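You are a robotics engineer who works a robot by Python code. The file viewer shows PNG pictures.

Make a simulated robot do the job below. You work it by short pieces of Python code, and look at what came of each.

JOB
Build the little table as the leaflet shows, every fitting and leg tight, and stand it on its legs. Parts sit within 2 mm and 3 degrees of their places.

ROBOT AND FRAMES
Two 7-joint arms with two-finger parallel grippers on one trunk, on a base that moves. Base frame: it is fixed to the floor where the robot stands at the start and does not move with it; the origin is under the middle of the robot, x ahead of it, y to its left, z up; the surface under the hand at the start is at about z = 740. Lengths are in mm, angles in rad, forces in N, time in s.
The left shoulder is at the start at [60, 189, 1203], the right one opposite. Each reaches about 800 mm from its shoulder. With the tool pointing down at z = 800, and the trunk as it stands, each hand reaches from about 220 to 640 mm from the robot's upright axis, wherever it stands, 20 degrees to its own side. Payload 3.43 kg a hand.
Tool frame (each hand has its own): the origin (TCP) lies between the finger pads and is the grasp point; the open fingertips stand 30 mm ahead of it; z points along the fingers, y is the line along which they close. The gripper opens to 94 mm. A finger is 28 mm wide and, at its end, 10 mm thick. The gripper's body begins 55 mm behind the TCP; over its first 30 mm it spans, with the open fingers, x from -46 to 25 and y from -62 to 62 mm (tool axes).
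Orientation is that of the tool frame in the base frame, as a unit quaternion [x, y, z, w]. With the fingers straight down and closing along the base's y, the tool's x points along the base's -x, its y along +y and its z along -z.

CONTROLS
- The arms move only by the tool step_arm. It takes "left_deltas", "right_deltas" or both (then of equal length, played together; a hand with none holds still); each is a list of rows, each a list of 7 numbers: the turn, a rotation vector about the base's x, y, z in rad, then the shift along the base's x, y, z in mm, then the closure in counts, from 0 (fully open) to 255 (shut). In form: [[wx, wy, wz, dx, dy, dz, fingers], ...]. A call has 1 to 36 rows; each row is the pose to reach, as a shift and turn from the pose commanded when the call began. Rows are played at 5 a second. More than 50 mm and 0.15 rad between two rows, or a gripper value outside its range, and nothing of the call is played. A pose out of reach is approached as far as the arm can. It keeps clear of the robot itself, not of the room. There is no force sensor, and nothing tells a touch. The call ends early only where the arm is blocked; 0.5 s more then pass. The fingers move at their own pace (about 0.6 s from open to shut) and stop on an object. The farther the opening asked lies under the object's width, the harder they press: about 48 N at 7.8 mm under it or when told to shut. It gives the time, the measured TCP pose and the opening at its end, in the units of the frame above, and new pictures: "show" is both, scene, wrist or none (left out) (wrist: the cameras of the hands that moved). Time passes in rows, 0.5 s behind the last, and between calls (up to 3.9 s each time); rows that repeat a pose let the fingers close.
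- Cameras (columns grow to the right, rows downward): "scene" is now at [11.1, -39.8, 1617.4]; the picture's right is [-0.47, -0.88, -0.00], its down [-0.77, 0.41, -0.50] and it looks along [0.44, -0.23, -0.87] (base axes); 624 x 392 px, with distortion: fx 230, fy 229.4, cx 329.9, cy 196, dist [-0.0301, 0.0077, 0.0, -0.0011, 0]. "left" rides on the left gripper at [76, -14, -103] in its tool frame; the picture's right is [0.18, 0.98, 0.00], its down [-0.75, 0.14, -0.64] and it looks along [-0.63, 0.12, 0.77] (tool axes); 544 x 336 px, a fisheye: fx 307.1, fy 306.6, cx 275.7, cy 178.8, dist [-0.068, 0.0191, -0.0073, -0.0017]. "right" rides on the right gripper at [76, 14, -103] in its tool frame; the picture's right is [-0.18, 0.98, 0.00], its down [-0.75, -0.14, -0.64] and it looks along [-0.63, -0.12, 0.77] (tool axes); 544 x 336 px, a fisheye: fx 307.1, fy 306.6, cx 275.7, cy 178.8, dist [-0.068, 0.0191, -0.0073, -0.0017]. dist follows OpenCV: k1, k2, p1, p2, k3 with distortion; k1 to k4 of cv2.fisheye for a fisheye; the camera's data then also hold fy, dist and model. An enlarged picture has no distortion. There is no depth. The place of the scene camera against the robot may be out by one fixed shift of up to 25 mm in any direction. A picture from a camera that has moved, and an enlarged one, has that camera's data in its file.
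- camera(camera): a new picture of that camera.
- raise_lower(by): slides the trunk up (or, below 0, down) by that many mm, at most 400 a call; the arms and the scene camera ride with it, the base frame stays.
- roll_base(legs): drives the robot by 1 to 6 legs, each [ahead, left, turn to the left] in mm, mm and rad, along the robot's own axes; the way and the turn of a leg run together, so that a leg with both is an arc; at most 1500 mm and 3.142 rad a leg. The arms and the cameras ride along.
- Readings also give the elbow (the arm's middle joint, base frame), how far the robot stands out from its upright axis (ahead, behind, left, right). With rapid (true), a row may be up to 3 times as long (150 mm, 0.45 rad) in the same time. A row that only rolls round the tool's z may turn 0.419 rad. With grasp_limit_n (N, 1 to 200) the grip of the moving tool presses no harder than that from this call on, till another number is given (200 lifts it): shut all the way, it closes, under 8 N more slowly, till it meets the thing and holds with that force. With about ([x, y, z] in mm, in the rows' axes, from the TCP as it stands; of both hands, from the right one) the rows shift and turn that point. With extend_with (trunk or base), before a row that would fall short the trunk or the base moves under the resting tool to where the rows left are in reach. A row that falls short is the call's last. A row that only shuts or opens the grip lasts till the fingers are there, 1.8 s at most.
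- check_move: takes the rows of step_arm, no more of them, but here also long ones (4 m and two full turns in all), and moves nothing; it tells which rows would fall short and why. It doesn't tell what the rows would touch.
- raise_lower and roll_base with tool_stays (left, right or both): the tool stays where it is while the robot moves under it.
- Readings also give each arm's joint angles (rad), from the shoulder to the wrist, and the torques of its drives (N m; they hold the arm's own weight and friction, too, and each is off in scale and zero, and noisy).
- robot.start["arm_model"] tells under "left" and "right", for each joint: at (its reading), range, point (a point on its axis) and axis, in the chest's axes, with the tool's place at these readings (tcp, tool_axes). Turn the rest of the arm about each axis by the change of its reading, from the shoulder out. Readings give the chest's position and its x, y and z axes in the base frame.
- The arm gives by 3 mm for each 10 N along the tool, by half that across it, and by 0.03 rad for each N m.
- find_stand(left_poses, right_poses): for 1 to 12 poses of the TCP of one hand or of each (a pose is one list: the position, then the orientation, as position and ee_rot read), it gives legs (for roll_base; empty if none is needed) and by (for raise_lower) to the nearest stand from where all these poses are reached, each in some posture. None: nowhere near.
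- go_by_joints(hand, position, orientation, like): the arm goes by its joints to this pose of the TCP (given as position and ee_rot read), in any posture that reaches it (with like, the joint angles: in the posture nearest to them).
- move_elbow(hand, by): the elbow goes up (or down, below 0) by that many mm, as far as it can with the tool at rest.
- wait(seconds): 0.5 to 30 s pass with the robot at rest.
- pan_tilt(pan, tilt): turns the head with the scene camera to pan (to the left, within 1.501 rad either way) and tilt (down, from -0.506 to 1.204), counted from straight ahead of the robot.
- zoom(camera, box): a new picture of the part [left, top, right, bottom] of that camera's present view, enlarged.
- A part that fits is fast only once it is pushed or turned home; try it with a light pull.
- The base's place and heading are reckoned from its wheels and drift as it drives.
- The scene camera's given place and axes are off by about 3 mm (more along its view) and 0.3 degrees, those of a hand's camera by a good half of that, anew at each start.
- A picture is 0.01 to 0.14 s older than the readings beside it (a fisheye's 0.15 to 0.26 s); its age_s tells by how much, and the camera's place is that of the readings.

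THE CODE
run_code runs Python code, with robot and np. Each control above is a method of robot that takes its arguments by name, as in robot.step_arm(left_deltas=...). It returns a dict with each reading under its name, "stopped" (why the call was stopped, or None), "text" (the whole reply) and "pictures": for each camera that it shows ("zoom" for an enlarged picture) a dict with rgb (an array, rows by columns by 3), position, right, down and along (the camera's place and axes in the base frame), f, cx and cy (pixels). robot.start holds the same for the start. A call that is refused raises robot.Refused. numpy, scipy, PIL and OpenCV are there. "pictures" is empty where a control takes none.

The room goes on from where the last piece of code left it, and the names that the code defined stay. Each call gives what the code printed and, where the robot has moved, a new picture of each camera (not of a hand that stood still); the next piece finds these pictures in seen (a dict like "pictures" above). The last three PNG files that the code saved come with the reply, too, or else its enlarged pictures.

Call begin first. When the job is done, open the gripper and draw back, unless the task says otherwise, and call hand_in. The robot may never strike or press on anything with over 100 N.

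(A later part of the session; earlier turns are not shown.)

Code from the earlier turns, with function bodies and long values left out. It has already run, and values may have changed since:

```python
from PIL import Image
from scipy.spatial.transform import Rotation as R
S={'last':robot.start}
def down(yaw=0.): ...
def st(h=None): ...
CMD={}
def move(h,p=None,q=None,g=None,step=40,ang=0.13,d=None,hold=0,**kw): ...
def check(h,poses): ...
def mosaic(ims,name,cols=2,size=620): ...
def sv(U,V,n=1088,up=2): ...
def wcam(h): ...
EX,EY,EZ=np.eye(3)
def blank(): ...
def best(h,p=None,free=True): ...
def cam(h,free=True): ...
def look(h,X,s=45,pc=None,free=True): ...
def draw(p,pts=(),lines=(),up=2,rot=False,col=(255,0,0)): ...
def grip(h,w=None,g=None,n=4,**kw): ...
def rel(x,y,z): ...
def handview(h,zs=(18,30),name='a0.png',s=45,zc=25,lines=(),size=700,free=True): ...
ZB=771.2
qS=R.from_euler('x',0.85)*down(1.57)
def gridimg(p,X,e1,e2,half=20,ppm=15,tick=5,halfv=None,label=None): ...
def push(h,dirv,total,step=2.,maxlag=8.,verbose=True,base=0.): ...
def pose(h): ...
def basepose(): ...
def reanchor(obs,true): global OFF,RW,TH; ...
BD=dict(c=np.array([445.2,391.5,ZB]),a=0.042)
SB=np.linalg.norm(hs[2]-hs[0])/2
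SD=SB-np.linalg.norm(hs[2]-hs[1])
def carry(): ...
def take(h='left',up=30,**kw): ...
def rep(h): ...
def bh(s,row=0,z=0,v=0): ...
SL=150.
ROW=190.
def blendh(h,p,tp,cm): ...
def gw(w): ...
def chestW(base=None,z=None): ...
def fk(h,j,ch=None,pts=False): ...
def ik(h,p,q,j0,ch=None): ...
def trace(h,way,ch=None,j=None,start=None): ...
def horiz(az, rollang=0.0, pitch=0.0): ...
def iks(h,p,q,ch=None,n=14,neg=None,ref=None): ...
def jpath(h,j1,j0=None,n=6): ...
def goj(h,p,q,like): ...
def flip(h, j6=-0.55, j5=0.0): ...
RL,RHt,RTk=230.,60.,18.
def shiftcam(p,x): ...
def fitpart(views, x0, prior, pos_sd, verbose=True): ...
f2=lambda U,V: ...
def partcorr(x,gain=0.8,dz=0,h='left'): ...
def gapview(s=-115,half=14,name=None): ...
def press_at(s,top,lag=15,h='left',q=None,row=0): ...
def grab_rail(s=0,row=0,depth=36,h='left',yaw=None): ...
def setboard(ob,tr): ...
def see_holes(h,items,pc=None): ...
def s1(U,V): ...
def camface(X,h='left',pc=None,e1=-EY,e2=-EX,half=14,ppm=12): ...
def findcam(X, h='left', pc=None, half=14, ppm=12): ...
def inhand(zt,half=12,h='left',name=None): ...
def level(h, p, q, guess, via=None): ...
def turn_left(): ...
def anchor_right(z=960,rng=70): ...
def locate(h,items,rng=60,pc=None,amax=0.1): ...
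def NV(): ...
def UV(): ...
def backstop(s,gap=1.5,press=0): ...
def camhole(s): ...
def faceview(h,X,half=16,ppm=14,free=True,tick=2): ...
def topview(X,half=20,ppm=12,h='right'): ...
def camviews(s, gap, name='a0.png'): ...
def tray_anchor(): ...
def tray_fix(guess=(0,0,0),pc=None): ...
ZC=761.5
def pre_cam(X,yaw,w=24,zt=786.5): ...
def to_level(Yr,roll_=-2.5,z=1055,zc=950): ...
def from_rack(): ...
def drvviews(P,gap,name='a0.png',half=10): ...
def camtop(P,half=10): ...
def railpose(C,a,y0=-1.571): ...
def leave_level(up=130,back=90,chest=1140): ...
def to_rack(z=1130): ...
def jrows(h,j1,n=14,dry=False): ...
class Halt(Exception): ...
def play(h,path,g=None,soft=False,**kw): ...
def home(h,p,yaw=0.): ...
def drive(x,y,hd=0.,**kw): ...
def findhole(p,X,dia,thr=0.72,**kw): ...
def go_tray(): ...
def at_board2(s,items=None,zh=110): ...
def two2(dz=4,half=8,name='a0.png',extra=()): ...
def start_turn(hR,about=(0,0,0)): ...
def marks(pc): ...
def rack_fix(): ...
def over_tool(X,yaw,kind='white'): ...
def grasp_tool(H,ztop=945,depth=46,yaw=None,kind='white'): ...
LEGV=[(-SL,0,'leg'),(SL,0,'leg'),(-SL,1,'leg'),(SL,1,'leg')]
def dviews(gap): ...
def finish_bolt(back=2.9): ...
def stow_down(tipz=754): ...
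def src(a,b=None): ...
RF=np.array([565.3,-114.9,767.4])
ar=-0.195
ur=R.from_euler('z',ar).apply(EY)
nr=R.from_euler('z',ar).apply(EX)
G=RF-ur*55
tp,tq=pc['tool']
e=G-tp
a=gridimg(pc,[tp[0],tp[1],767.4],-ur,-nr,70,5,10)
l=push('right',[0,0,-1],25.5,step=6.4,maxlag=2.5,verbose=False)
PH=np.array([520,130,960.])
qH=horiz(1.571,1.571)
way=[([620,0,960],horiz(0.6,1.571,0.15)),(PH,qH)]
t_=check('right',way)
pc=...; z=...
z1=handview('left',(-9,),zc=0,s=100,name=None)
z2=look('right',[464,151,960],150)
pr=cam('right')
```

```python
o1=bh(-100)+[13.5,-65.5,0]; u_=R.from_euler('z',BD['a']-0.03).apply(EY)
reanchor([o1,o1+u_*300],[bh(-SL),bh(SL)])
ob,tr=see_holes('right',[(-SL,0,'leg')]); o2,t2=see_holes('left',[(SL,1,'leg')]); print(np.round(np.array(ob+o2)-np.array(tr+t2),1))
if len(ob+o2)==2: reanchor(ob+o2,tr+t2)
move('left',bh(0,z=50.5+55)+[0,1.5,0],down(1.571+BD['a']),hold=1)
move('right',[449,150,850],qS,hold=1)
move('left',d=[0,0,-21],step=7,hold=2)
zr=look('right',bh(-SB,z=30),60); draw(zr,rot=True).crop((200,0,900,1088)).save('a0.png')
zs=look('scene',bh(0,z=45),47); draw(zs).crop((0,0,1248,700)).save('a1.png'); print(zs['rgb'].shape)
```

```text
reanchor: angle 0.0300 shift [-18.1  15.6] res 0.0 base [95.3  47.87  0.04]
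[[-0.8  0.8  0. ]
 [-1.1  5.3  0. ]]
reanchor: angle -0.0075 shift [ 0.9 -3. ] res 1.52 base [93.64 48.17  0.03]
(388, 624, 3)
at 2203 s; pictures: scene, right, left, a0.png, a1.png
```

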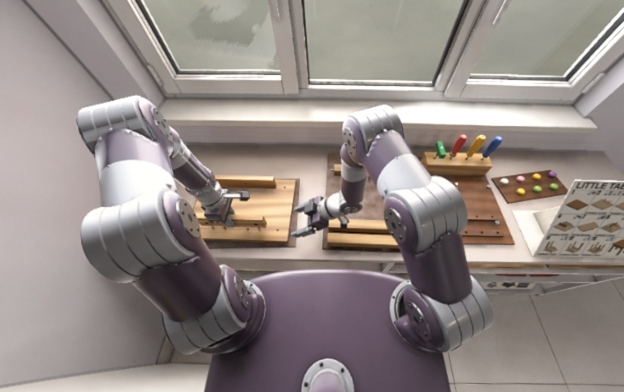

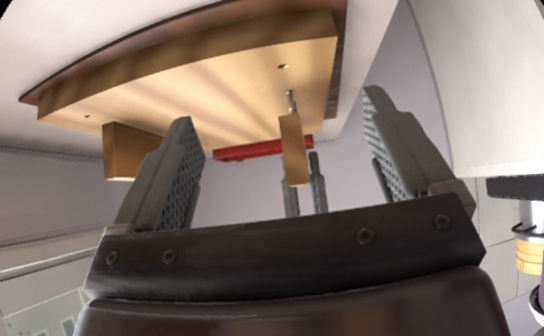

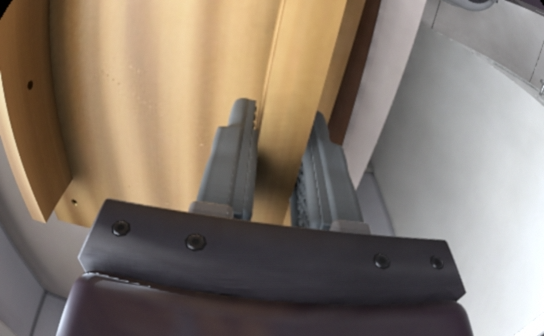

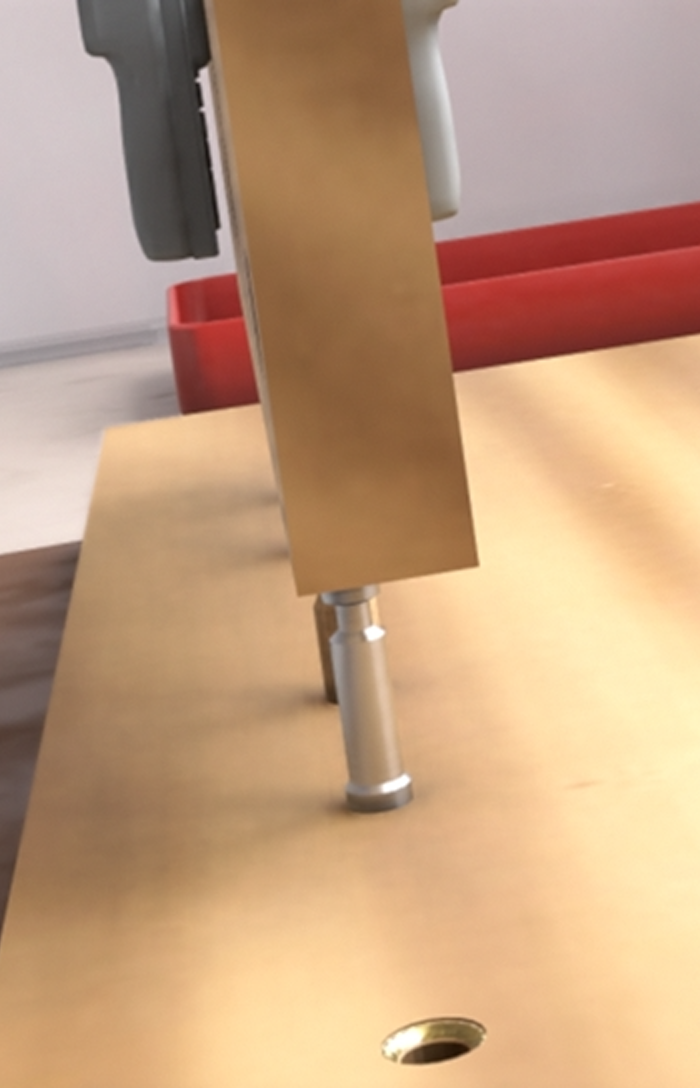

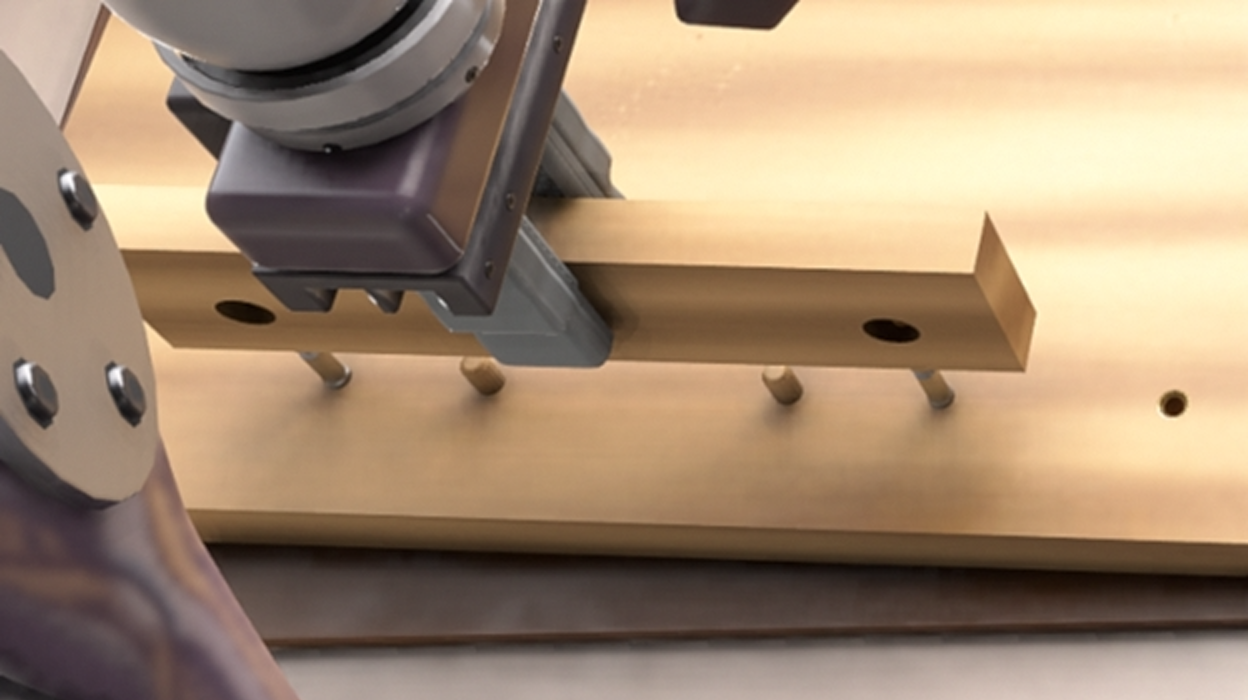

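```python
t=RTk/2; e=-RL/2
vR=(zr,sv,[(bh(-SB),(580,798)),(bh(-SL),(634,1041)),(bh(190,v=-40),(304,430))],
    [((-t,e,0),(498,596)),((t,e,0),(679,567))],
    [((-t,e,0),(-t,e,60),(414,0)),((t,e,0),(t,e,60),(602,0))])
vS=(zs,f2,[(bh(-SL),(1173,404)),(bh(-SB),(941,399)),(bh(-SD),(788,393)),(bh(SD),(489,383)),(bh(SB),(338,377))],
    [((t,e,60),(987,211)),((-t,e,60),(974,273)),((t,e,0),(1036,312)),((-t,e,0),(1025,371)),((-t,-85.3,24),(891,330)),((-t,85.3,24),(245,312)),((-t,-e,0),(172,346))],
    [((-t,e,60),(-t,-e,60),(130,250))])
x=fitpart([vR,vS],np.array([0,0,33,0,0,0.]),[5,5,5,.03,.02,.02],[1.5,20]); blank()
```

```text
part (across, along, up) [ 2.27 -1.93 33.01] rot mrad [15.36 -4.43  9.22] sd [0.25 0.3  0.41] [2.63 4.3  1.72] 
cams [[  2.81  -0.82   0.77  -0.03  -2.4    5.25]
 [-10.36  -8.27 -15.7   -2.99   1.39   2.35]] 
res [ 0.5 -0.1  0.1 -0.  -0.1  0.3  0.  -0.4  0.1  0.2  0.1  0.  -0.1 -0.  -0.4  0.2 -0.2  0.  -0.1 -0.1 -0.2 -0.1  0.1  0.1 -0.4  0.1  0.3 -0.5  0.1 -0.2  0.3
 -0.1 -0.3  0.3 -0.1 -0.2 -0.1  0.1  0.  -0.  -0.1  0.3  0.4  0.3 -0.3 -0.   0.2  0.3  0.4]
at 2203 s; pictures: n.png
```

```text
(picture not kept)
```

```python
partcorr(x,0.8,-2.0)
zr=look('right',bh(-SB,z=30),60); draw(zr,rot=True).crop((200,0,900,1088)).save('a0.png')
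zs=look('scene',bh(0,z=45),47); draw(zs).crop((0,0,1248,500)).save('a1.png')
```

```text
at 2204 s; pictures: scene, a0.png, a1.png
```

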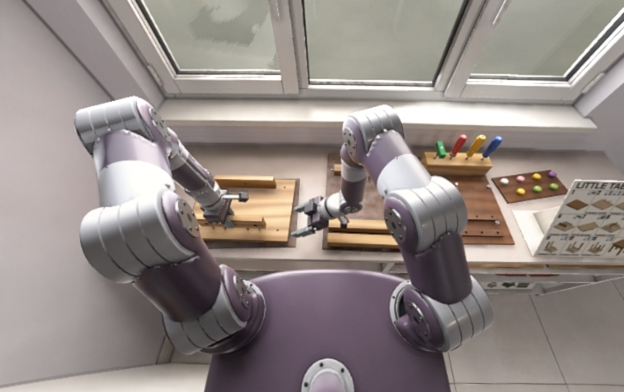

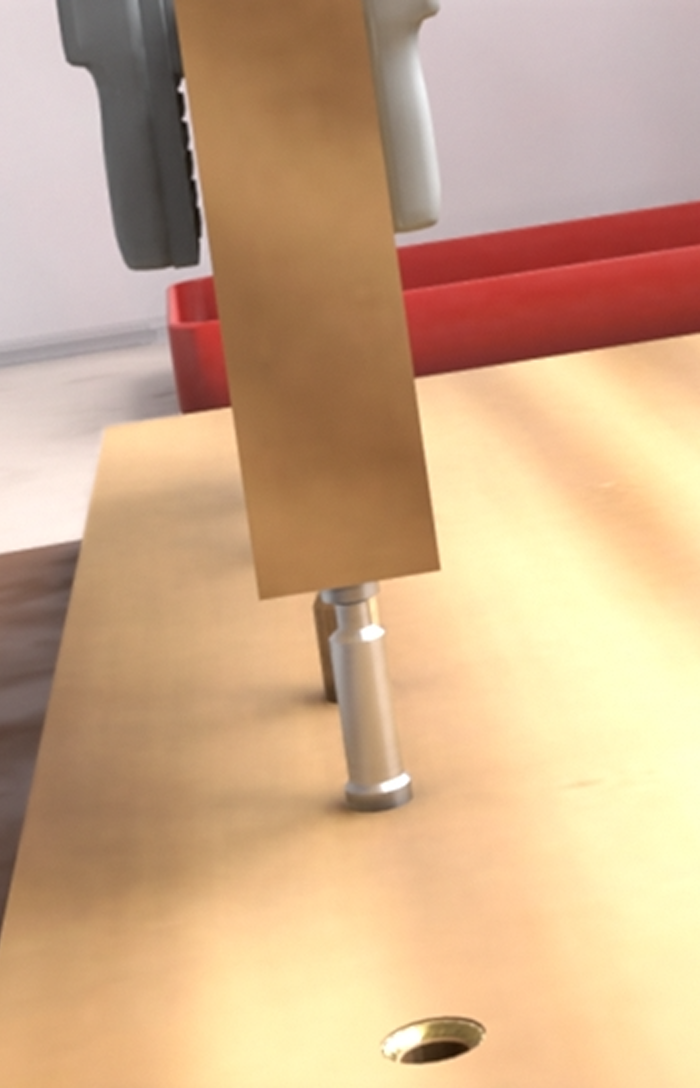

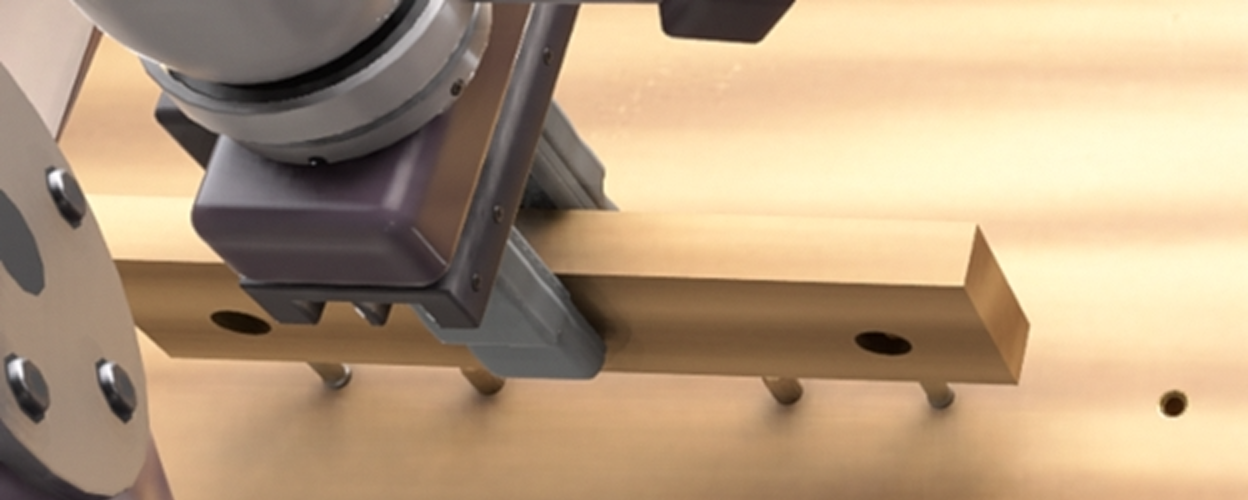

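```python
vR=(zr,sv,[(bh(-SB),(580,798)),(bh(-SL),(634,1041)),(bh(190,v=-40),(304,430))],
    [((-t,e,0),(459,599)),((t,e,0),(640,570))],
    [((-t,e,0),(-t,e,60),(376,0)),((t,e,0),(t,e,60),(564,0))])
vS=(zs,f2,[(bh(-SL),(1173,404)),(bh(-SB),(941,399)),(bh(-SD),(788,393)),(bh(SD),(489,383)),(bh(SB),(338,377))],
    [((t,e,60),(977,224)),((-t,e,60),(965,287)),((t,e,0),(1030,324)),((-t,e,0),(1018,384)),((-t,-85.3,24),(883,343)),((-t,85.3,24),(241,323)),((-t,-e,0),(169,356))],
    [((-t,e,60),(-t,-e,60),(125,260))])
x=fitpart([vR,vS],np.array([0,0,31,0,0,0.]),[5,5,5,.03,.02,.02],[1.5,20]); blank()
```

```text
part (across, along, up) [-0.54 -0.82 31.88] rot mrad [ 5.29 -3.04  0.85] sd [0.24 0.3  0.41] [2.62 4.29 1.71] 
cams [[  2.73  -0.58   0.57   0.43  -3.57   5.25]
 [ -9.46  -7.99 -14.9   -3.46   2.7    2.26]] 
res [ 0.5 -0.1  0.1  0.  -0.2  0.3 -0.  -0.4  0.1  0.2  0.1  0.  -0.2  0.  -0.4  0.2 -0.2 -0.  -0.1 -0.1 -0.2 -0.2  0.1  0.1 -0.5  0.1  0.3 -0.5  0.1 -0.2  0.3
 -0.1 -0.3  0.3  0.1 -0.2 -0.3 -0.  -0.   0.1 -0.   0.3  0.4  0.2 -0.4 -0.2  0.2  0.3  0.2]
at 2204 s; pictures: n.png
```

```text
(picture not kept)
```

```python
x[3:6]*=0.6
partcorr(x,0.85,-1.5)
l=push('left',[0,0,-1],14,step=2,maxlag=2.8); 
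zr=look('right',bh(-SB,z=25),60); draw(zr,rot=True,up=1).save('a0.png')
```

```text
cmd [446.3 397.4 850.1] lag 0.3 err [ 2.5 -0.2  0.3] rot [-0. -3.  2.] tq [-0.21, -9.86, -9.04, -2.04] 21.7
cmd [446.3 397.4 848.1] lag 0.7 err [ 1.7 -0.7  0.7] rot [-0. -3.  2.] tq [-0.38, -9.89, -9.02, -2.42] 21.7
cmd [446.3 397.4 846.1] lag 1.0 err [2.3 1.1 1. ] rot [ 2. -4.  2.] tq [-0.78, -10.34, -8.78, -2.1] 21.7
cmd [446.3 397.4 844.1] lag -0.7 err [ 2.3  0.4 -0.7] rot [ 3. -5.  2.] tq [-0.56, -9.22, -8.72, -2.18] 21.7
cmd [446.3 397.4 842.1] lag 0.3 err [ 0.7 -0.1  0.3] rot [-1. -4. -0.] tq [0.36, -9.67, -9.26, -1.94] 21.7
cmd [446.3 397.4 840.1] lag 1.5 err [-0.1 -0.3  1.5] rot [-1. -4. -0.] tq [0.62, -9.49, -9.07, -2.15] 21.7
cmd [446.3 397.4 838.1] lag 1.5 err [1.2 0.7 1.5] rot [-1. -4. -0.] tq [0.87, -9.39, -8.96, -2.16] 21.7
at 2209 s; pictures: scene, left, a0.png
```

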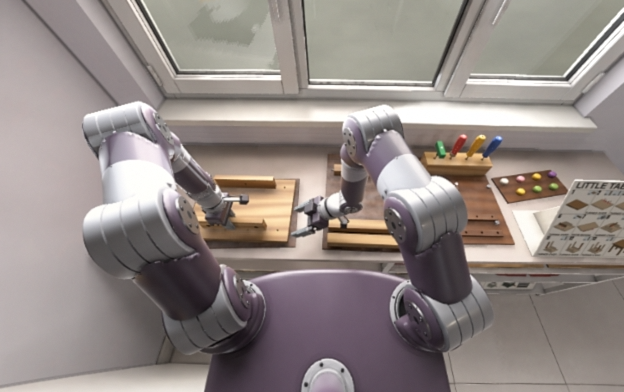

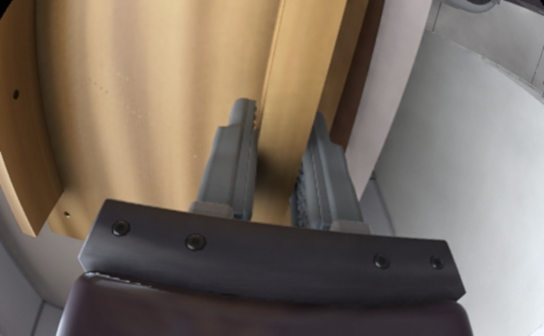

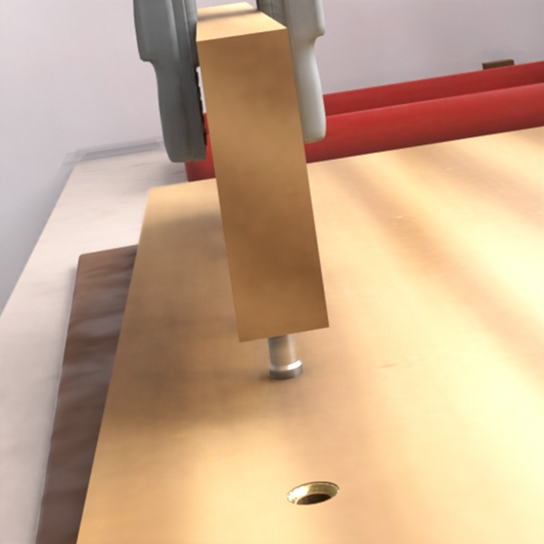

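```python
l=push('left',[0,0,-1],26,step=2,maxlag=10.5,verbose=False); print(np.round(l,1)); rep('left')
ims=[gapview()]
move('left',d=[0,0,9],step=3); grip('left',45); move('left',d=[0,0,55],step=20); grip('left',g=255)
top=70
for s in (0,50,-50,45,-45):
    zt=press_at(s,top,lag=15); ims.append(gapview()); top=zt+1
mosaic(ims,'a0.png',6,200)
```

```text
[ 1.8  1.5  1.3  2.9  4.6  6.4  6.8  8.5 10.2 11.8]
p [447.1 396.  829.9] err [ 0.8 -1.4 11.8] rot(tool) [ 4. -6. -2.] j7 1.03 tq7 -0.04 w 21.7
s 0 lags [ 5.4  7.4  9.4 11.2 10.8 12.2 13.6 15. ] top at 63.0 e0 -0.2
s 50 lags [ 8.6 10.5 12.4 14.3] top at 64.3 e0 0.9
s -50 lags [ 5.7  7.5  9.3 10.6 12.5 14.4] top at 61.7 e0 2.0
s 45 lags [ 8.4 10.3 12.2 14.1] top at 62.8 e0 1.8
s -45 lags [ 7.   8.8 10.7 12.6 14.5] top at 62.3 e0 1.6
at 2247 s; pictures: scene, left, a0.png
```

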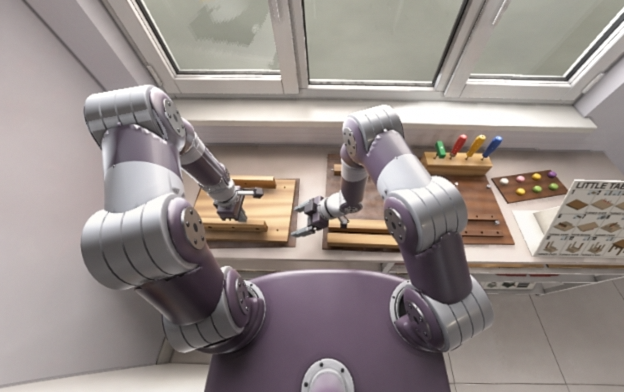

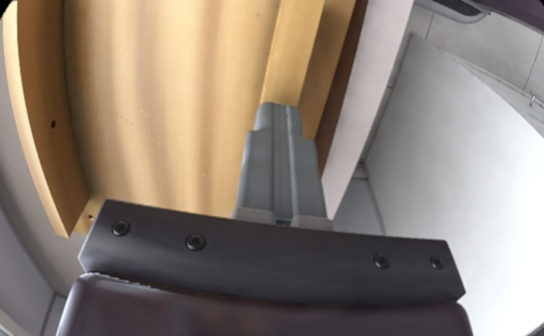

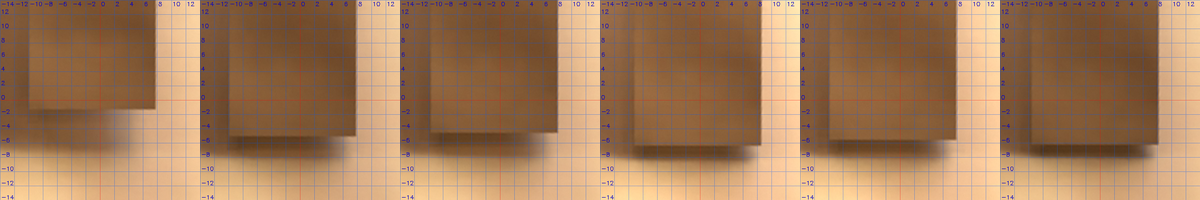

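```python
ims=[]
for s in (55,-50,50,-45,42,-25,20,0):
    zt=press_at(s,62,lag=16.3); ims.append(gapview())
mosaic(ims,'a0.png',4,300)
```

```text
s 55 lags [ 8.   9.9 11.8 13.7 15.6] top at 61.6 e0 0.8
s -50 lags [ 8.2 10.  12.  13.8 15.  16.9] top at 60.9 e0 -1.4
s 50 lags [ 7.2  9.1 11.  12.9 14.8 16.7] top at 60.7 e0 -0.5
s -45 lags [ 7.3  9.2 11.1 13.  15.8] top at 61.8 e0 0.9
s 42 lags [ 6.7  8.6 10.6 12.5 14.4 16.3] top at 60.3 e0 -0.7
s -25 lags [ 6.2  8.1 10.1 12.  13.9 15.8] top at 59.8 e0 0.4
s 20 lags [ 6.   8.  10.  12.  13.9 15.9] top at 59.9 e0 0.7
s 0 lags [ 6.2  8.2 10.2 12.2 14.2 16.1] top at 60.1 e0 -0.1
at 2294 s; pictures: scene, left, a0.png
```

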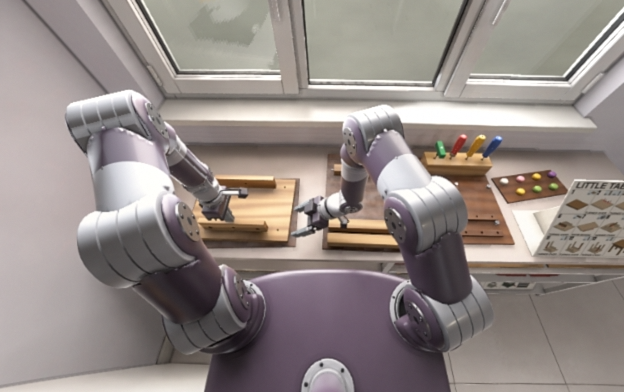

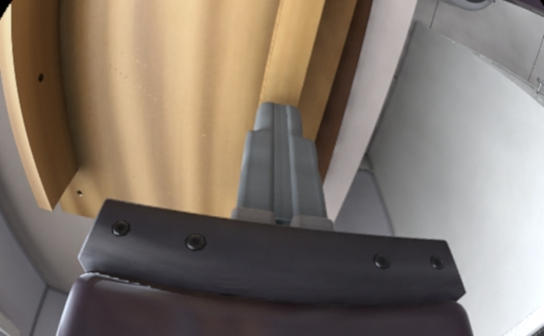

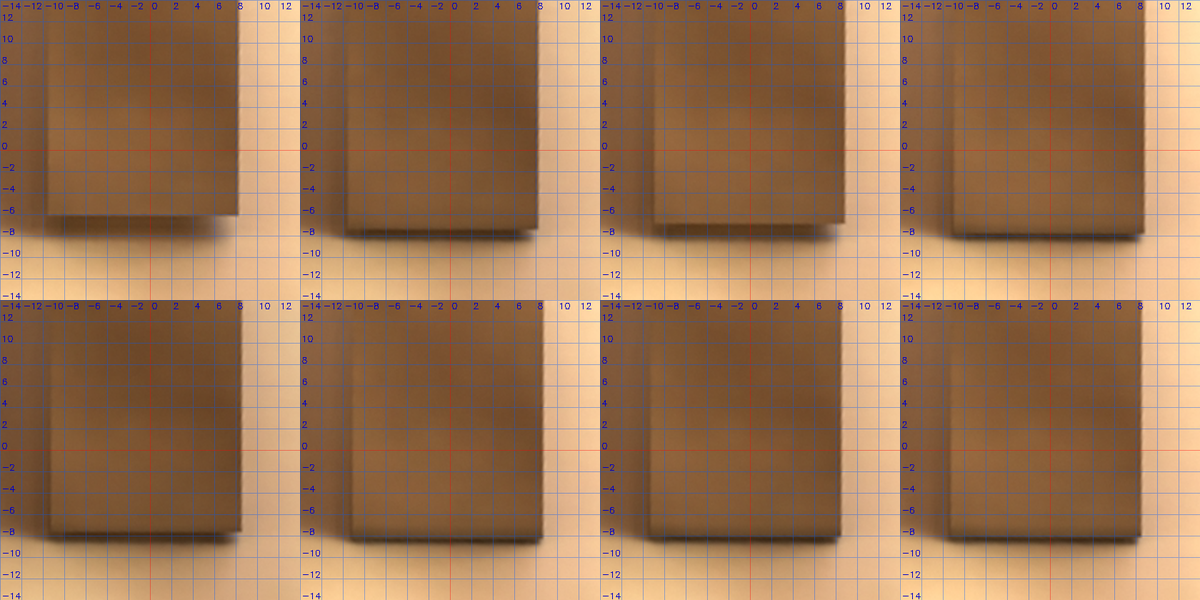

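```python
move('left',d=[0,0,60])
move('right',d=[0,-60,60]); home('right',rel(330,-300,980))
move('left',bh(0,z=150),down(BD['a']+1.571),g=gw(60),hold=2)
z=look('left',bh(0,z=60),120)
Image.fromarray(gridimg(z,bh(0,z=60),-UV(),-NV(),30,8,5)).save('a0.png')
grab_rail()
p0,q0=CMD['left']; tgt=np.array([549.,317,p0[2]]); da=0.19-BD['a']
for t_ in (0.33,0.66,1.0):
    r=move('left',p0+(tgt-p0)*t_,R.from_euler('z',da*t_)*q0,step=8,ang=0.03); rep('left')
move('left',d=[-2,1,0]); grip('left',46); move('left',d=[0,0,80],step=20)
BD['c']=np.array([547.,317.,ZB]); BD['a']=0.18
move('left',[560,320,960],down(0.1),g=0,hold=2)
ob,tr=see_holes('left',LEGV); print(np.round(np.array(ob)-np.array(tr),1)); 
if len(ob)>=2: setboard(ob,tr)
```

```text
right [0.394, 0.239, 0.272, 2.185, -0.005, 0.443, -0.358]
width 21.8
p [448.2 392.4 826. ] err [ 0.9 -0.3  0.8] rot(tool) [-2.  3.  4.] j7 1.091 tq7 0.06 w 21.8
p [481.7 367.2 824.9] err [ 0.8 -0.4 -0.3] rot(tool) [ 0.  0. -3.] j7 1.279 tq7 -0.04 w 21.8
p [514.1 342.  825.8] err [-0.3 -0.7  0.6] rot(tool) [-5.  4. -3.] j7 1.428 tq7 -0.14 w 21.8
p [549.1 317.4 825.8] err [0.1 0.4 0.6] rot(tool) [-3. -2. -7.] j7 1.59 tq7 -0.4 w 21.8
[[ 3.5  4.8  0. ]
 [-3.8  2.9  0. ]]
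board [546.9 320.8 771.2] 0.205 res 0.25
at 2314 s; pictures: scene, right, left, a0.png
```

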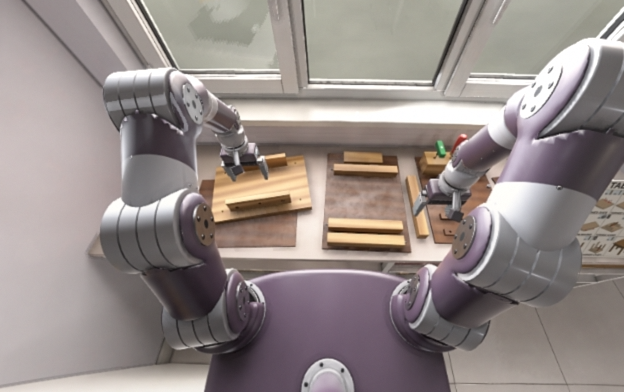

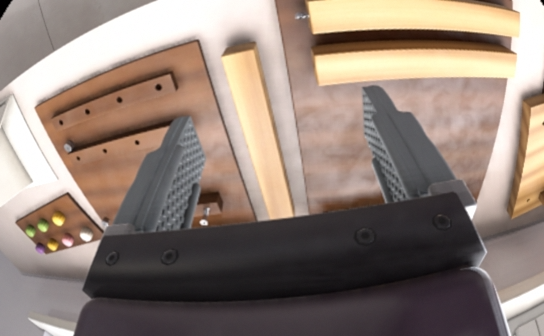

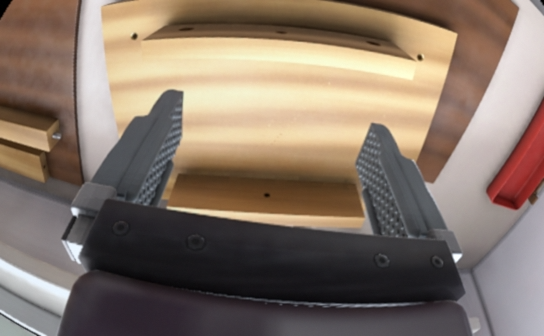

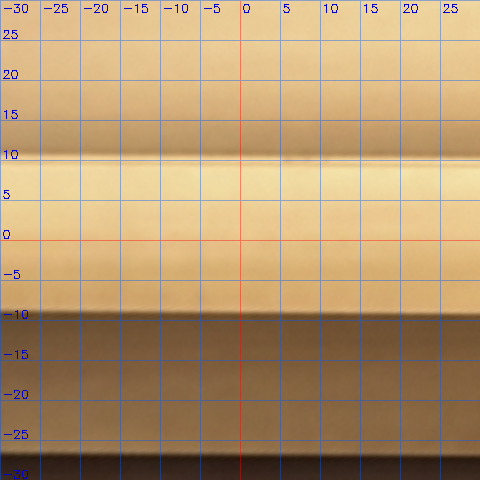

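```python
def slide(tgt,a,h='left',yawoff=1.571,row=0,back=(0,0,0)):
    move(h,bh(0,row,z=150),down(BD['a']+yawoff),g=gw(50),hold=1)
    grab_rail(h=h,row=row,yaw=BD['a']+yawoff)
    p0,q0=CMD[h]; da=a-BD['a']; tg=np.r_[tgt[:2],p0[2]]+R.from_euler('z',a).apply([row*ROW,0,0])
    move(h,tg,R.from_euler('z',da)*q0,step=8,ang=0.025); rep(h)
    e=pose(h)[0]-CMD[h][0]; e[2]=0; move(h,d=e*0.8); grip(h,46); move(h,d=[0,0,80],step=20)
    BD['c']=np.r_[tgt[:2],ZB]+e; BD['a']=a
slide([490,316],0.06)
move('left',[505,320,960],down(0.0),g=0,hold=2)
ob,tr=see_holes('left',LEGV); print(np.round(np.array(ob)-np.array(tr),1)); 
if len(ob)>=2: setboard(ob,tr)
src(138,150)
```

```text
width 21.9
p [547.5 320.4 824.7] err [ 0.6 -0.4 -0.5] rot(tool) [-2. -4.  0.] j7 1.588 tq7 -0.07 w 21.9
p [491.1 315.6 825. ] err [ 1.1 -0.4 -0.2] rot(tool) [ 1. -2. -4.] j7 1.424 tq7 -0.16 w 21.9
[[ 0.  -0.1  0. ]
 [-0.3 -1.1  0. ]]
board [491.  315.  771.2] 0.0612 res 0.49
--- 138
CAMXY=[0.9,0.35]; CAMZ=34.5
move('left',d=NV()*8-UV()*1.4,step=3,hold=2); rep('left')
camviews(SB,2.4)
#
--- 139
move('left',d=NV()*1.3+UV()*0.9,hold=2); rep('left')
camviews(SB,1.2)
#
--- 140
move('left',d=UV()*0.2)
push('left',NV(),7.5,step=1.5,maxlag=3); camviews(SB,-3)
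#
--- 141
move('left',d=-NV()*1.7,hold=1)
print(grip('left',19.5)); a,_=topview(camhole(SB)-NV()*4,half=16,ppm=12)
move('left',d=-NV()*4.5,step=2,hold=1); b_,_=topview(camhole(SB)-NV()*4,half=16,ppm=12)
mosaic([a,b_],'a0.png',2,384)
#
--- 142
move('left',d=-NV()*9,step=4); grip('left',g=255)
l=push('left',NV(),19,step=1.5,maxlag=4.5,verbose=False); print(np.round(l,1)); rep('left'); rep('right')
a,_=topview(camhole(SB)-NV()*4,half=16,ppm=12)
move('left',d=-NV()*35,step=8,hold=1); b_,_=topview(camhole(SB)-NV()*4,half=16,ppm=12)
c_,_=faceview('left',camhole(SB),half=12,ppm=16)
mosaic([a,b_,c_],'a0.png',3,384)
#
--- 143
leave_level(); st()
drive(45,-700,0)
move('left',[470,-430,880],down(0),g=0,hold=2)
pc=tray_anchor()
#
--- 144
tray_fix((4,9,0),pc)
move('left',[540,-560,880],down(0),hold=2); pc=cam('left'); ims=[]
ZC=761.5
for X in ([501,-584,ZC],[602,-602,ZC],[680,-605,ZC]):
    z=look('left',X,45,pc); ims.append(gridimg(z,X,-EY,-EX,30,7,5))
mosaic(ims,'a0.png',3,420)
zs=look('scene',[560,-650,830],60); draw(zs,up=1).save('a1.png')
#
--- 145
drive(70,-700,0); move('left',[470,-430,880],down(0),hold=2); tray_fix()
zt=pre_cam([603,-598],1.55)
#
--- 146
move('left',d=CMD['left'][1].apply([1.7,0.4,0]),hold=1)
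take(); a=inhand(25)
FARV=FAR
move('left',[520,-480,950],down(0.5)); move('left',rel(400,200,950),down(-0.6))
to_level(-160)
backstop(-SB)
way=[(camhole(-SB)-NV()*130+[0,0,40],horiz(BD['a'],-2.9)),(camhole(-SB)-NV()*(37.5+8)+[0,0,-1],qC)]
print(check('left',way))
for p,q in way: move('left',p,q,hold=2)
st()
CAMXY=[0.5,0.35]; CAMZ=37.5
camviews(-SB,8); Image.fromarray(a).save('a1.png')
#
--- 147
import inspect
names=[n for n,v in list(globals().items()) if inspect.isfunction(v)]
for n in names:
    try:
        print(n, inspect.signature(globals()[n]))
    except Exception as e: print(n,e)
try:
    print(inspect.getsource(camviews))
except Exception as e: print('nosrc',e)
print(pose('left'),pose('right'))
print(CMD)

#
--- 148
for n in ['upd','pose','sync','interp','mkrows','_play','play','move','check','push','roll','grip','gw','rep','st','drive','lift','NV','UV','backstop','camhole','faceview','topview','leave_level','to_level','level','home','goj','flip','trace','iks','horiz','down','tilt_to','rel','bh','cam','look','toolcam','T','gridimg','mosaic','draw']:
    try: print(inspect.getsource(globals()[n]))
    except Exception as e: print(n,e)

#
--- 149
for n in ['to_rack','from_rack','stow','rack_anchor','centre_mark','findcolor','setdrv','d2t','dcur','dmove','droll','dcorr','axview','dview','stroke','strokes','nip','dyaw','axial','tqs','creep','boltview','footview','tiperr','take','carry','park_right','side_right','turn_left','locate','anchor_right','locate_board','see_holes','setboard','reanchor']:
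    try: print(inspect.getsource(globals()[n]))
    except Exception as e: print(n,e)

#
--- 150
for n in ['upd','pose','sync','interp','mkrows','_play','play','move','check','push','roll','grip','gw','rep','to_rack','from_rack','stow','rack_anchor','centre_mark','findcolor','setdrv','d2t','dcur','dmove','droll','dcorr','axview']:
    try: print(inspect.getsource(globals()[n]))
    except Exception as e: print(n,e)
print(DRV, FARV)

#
at 2329 s; pictures: scene, left, 3663_zoom.png, 3664_zoom.png, 3665_zoom.png
```

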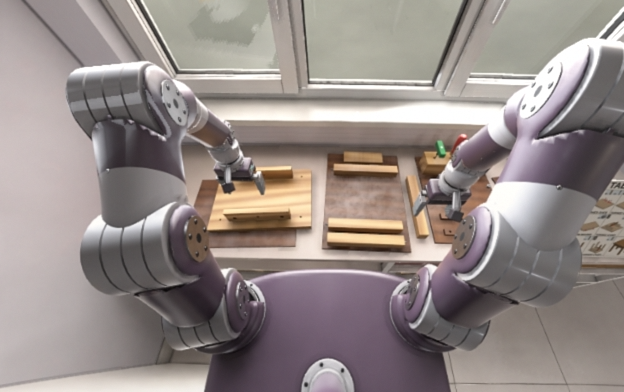

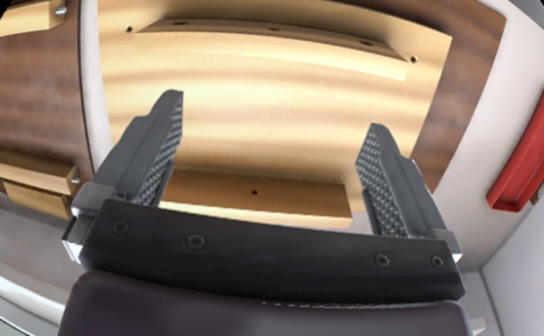

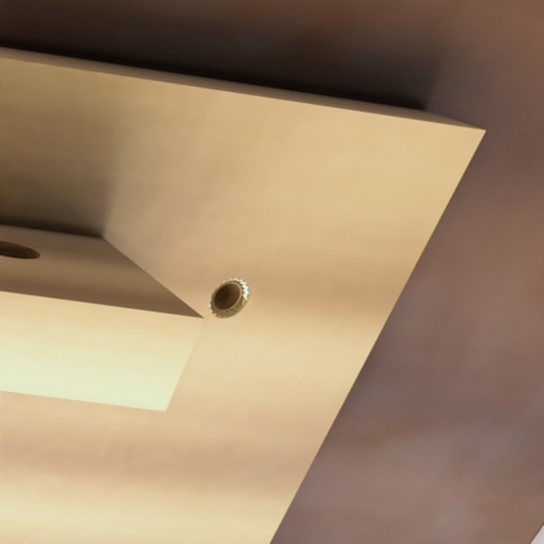

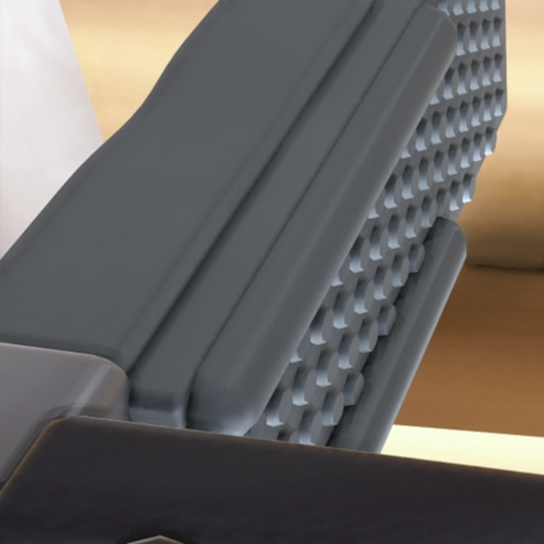

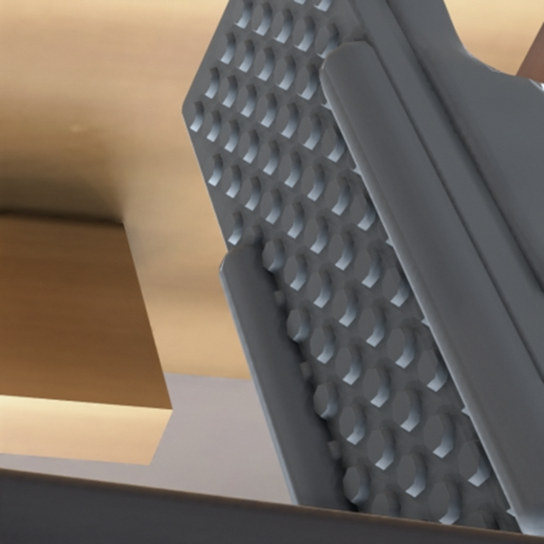

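```python
carry(); move('right',rel(300,-330,980),down(0)); move('right',rel(170,-440,980),down(-0.7)); drive(70,-700,0)
move('left',[470,-430,880],down(0),g=0,hold=2); tray_fix()
move('left',[560,-570,870],down(0),hold=2); pc=cam('left'); ims=[]
for X in ([502.5,-581,ZC],[674.3,-609,ZC]):
    z=look('left',X,50,pc); ims.append(gridimg(z,X,-EY,-EX,35,7,5))
mosaic(ims,'a0.png',2,490); st()
```

```text
2 tray holes
reanchor: angle -0.0011 shift [-4.9 -2.7] res 0.05 base [  69.86 -686.27    0.01]
Traceback (most recent call last):
  File "code256", line 5, in <module>
    z=look('left',X,50,pc); ims.append(gridimg(z,X,-EY,-EX,35,7,5))
                                       ~~~~~~~^^^^^^^^^^^^^^^^^^^^
  File "code32", line 3, in gridimg
    im=rect(p,X,e1,e2,half,ppm,halfv).copy(); n=im.shape[1]; m=im.shape[0]
       ~~~~^^^^^^^^^^^^^^^^^^^^^^^^^^
  File "code18", line 10, in rect
    uv=proj(p,P.reshape(-1,3)).reshape(len(b),len(a),2).astype(np.float32)
       ~~~~^^^^^^^^^^^^^^^^^^^
  File "code4", line 17, in proj
    X=np.atleast_2d(np.array(X,float))-np.array(p['position'])
                                                ~^^^^^^^^^^^^
TypeError: 'NoneType' object is not subscriptable
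at 2340 s; pictures: scene, right, left, 3674_zoom.png, 3675_zoom.png
```

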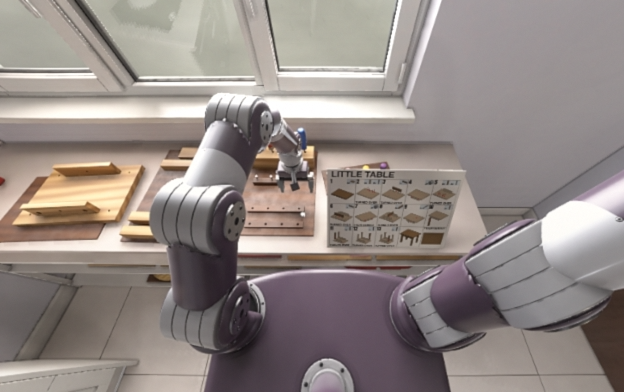

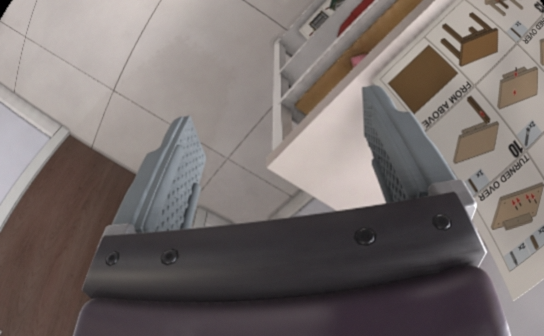

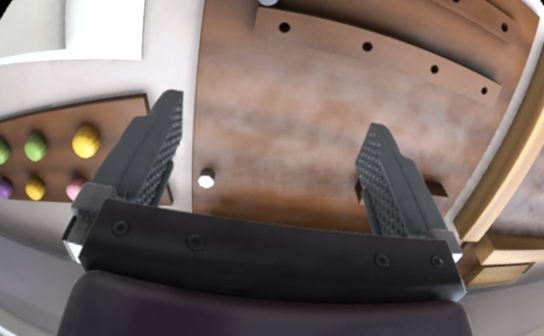

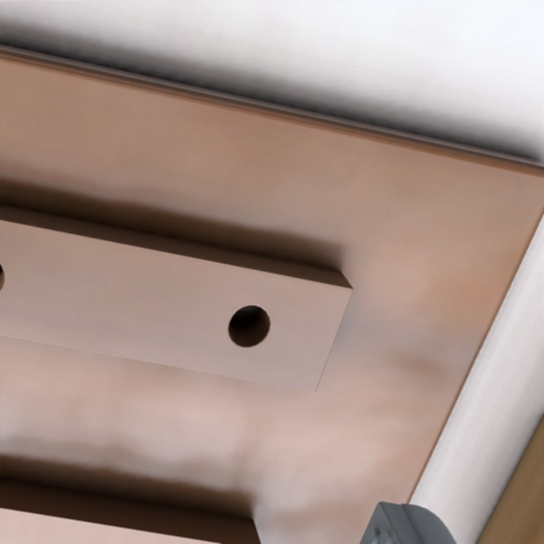

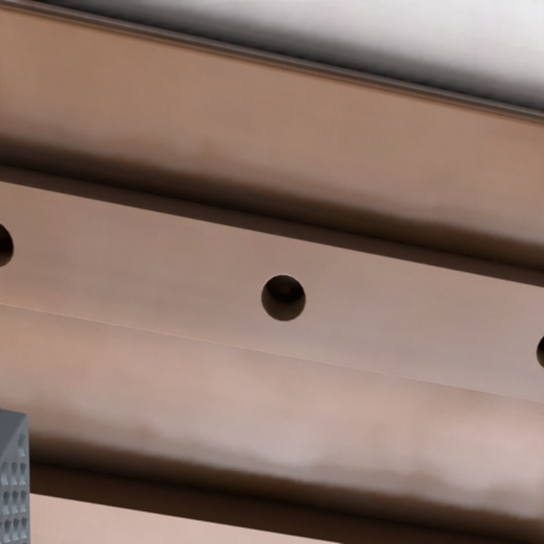

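```python
move('left',[497,-578,835],down(0),g=gw(26),hold=2); pc=cam('left')
X=np.array([502.5,-581,ZC]); z=look('left',X,60,pc); a=gridimg(z,X,-EY,-EX,30,8,5)
P,ang,im=findcam(X,pc=pc); print(P,ang)
mosaic([a,im],'a0.png',2,480)
```

```text
[ 502.46 -584.04  761.5 ] -1.7453292519943295
at 2341 s; pictures: scene, left, a0.png
```

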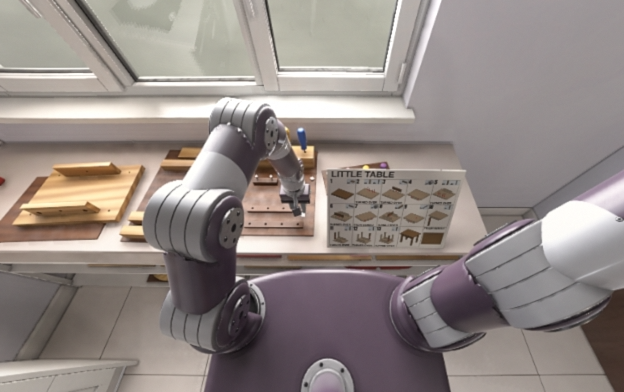

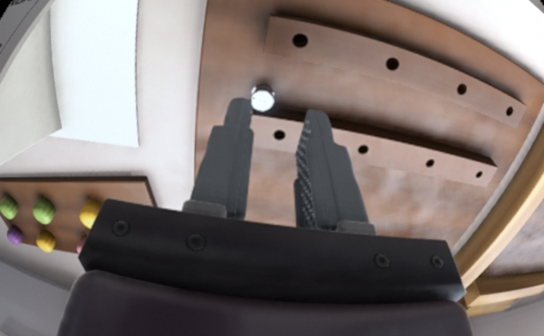

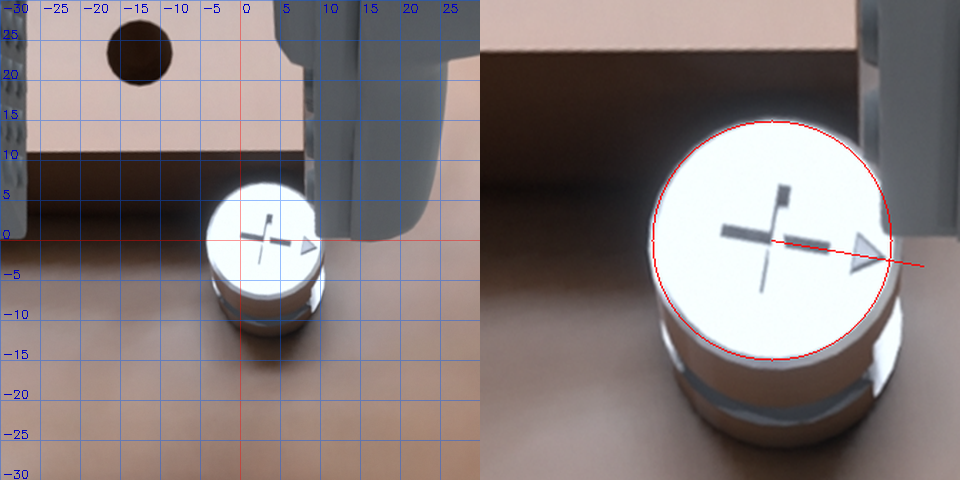

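```python
XD=np.array([502.5,-584,ZC])
move('left',[XD[0]-10,XD[1],808],down(0),g=gw(24),step=10,hold=2)
pc=cam('left'); tp,tq=pc['tool']; P,ang,im=findcam(XD,pc=pc); e=P+[-9.0,0,0]-tp; e[2]=0; print('corr',e.round(1))
move('left',d=e*0.9,hold=1)
l=push('left',[0,0,-1],23,step=3.9,maxlag=2.4,verbose=False); print(np.round(l,1)); rep('left')
zt_=best('left',wcam('left'))[0][2]-ZC
inhand(zt_,half=20,name='a0.png'); print(zt_)
```

```text
corr [-0.3 -2.   0. ]
[-0.5  2.   0.6  0.4  0.8 -0.6]
p [ 492.6 -584.3  784.4] err [ 0.4  1.5 -0.6] rot(tool) [-0.  6.  3.] j7 0.227 tq7 0.04 w 23.9
23.339871452696343
at 2346 s; pictures: scene, left, a0.png
```

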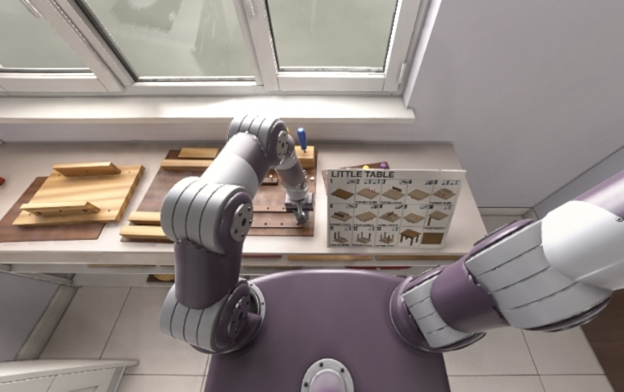

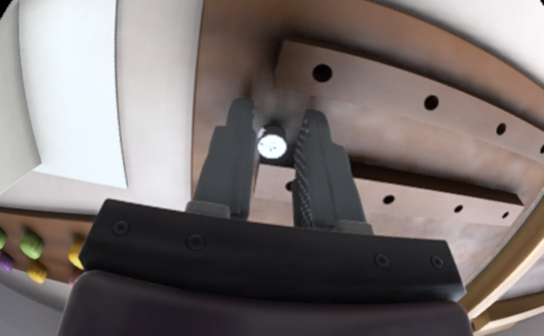

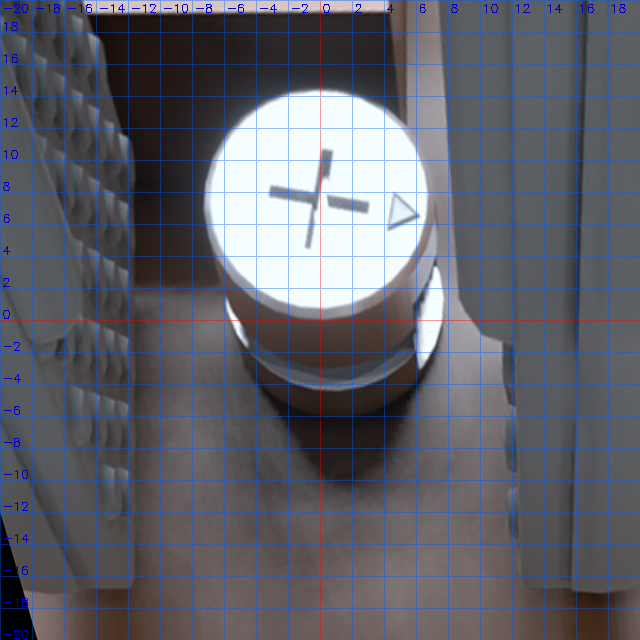

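```python
w=grip('left',g=255,n=5); print(w); z0=CMD['left'][0][2]
if not 11<w<15: raise Halt('grip')
move('left',d=[-3,0,4],step=2); move('left',d=[0,0,36],step=10)
move('left',[590,-545,z0+40],down(1.745)); move('left',[590,-545,z0+5],step=10,hold=1)
l=push('left',[0,0,-1],9,step=1.5,maxlag=1.6,verbose=False); print(np.round(l,1))
move('left',d=[0,0,max(0,l[-1]-0.5)]); grip('left',24); move('left',d=[0,0,45],step=10)
Xg=np.array([590,-545,ZC])+R.from_euler('z',1.745).apply([7.5,0,0])
move('left',[Xg[0],Xg[1],825],down(0),hold=2)
P,ang,im=findcam(Xg); print(P,ang); Image.fromarray(im).save('a1.png')
zt=pre_cam(P,ang)
```

```text
12.6
[ 1.  -0.1 -0.4  2.1]
[ 588.41 -534.57  761.5 ] -0.06981317007977328
p [ 588.6 -533.4  786.3] err [ 0.2  1.2 -0.2] rot(tool) [ 1.  2. -4.] j7 0.01 tq7 -0.03 w 24.5
cam top in tool z 25.077239015157943
at 2367 s; pictures: scene, left, a1.png, a0.png
```

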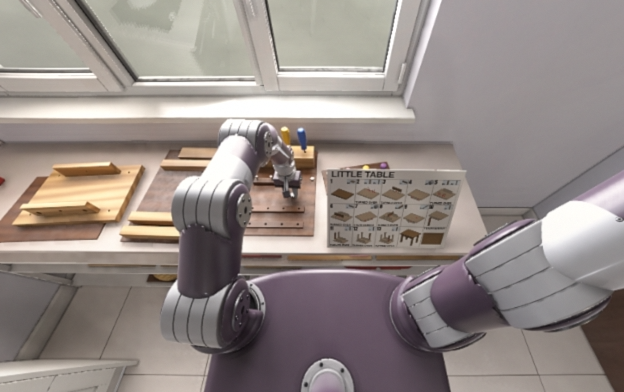

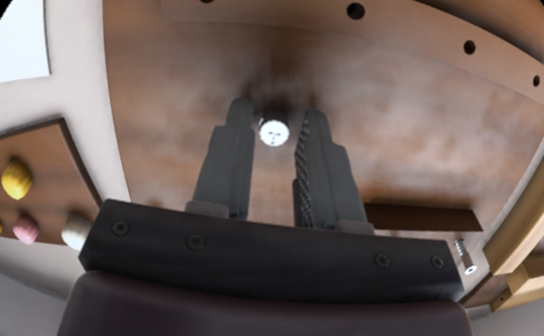

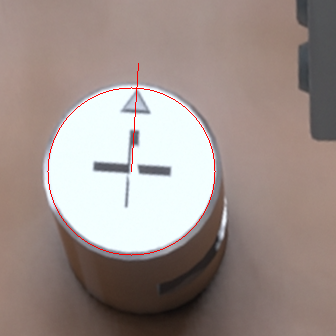

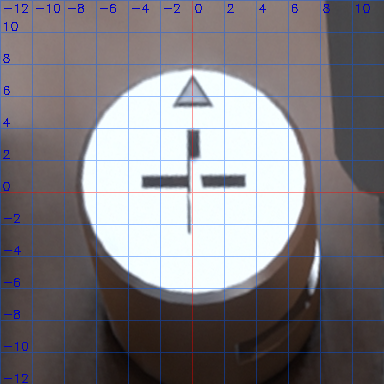

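```python
move('left',d=CMD['left'][1].apply([-0.8,0,0]),hold=1)
w=take(); a=inhand(25); Image.fromarray(a).save('a1.png')
if not 11<w<15: raise Halt('grip')
move('left',[520,-480,950],down(0)); move('left',rel(400,200,950),down(-0.6))
def to_level1(roll_=-2.5,zc=950):
    turn_left()
    move('left',rel(380,60,zc+10),down(basepose()[2]-1.9))
    level('left',[230,130,zc-10],horiz(0.3,roll_),[-0.6,1.0,0.5,1.4,-0.8,-1.4,roll_],via=[([80,170,zc],horiz(1.1,max(roll_,-2.0),0.2))])
    drive(60,-130,basepose()[2])
    move('right',bh(-45,v=20,z=190),down(0.1),g=0,hold=2)
    pc=cam('right'); Image.fromarray(gridimg(pc,bh(0,0.5),-UV(),-NV(),240,2.3,20,halfv=180)).save('a0.png'); return pc
pc=to_level1(); ob,tr=locate('right',LEGV,rng=60,amax=0.1,pc=pc); print(np.round(np.array(ob)-np.array(tr),1))
```

```text
width 12.4
flip to [  7. 218. 960.] [-0.38  0.22  0.95  1.99  0.   -1.11 -1.52] 0.0
every row is in reach
[-0.672, 0.646, 1.068, 1.388, -0.576, -1.539, -2.477]
coarse 105 -0.058 [ 19. -21.   0.] 4 fine
[[ 13.1 -17.6   0. ]
 [ 24.5 -16.7   0. ]
 [ 13.3 -24.8   0. ]
 [ 29.5 -31.7   0. ]]
at 2393 s; pictures: scene, right, left, a1.png, a0.png, n.png
```

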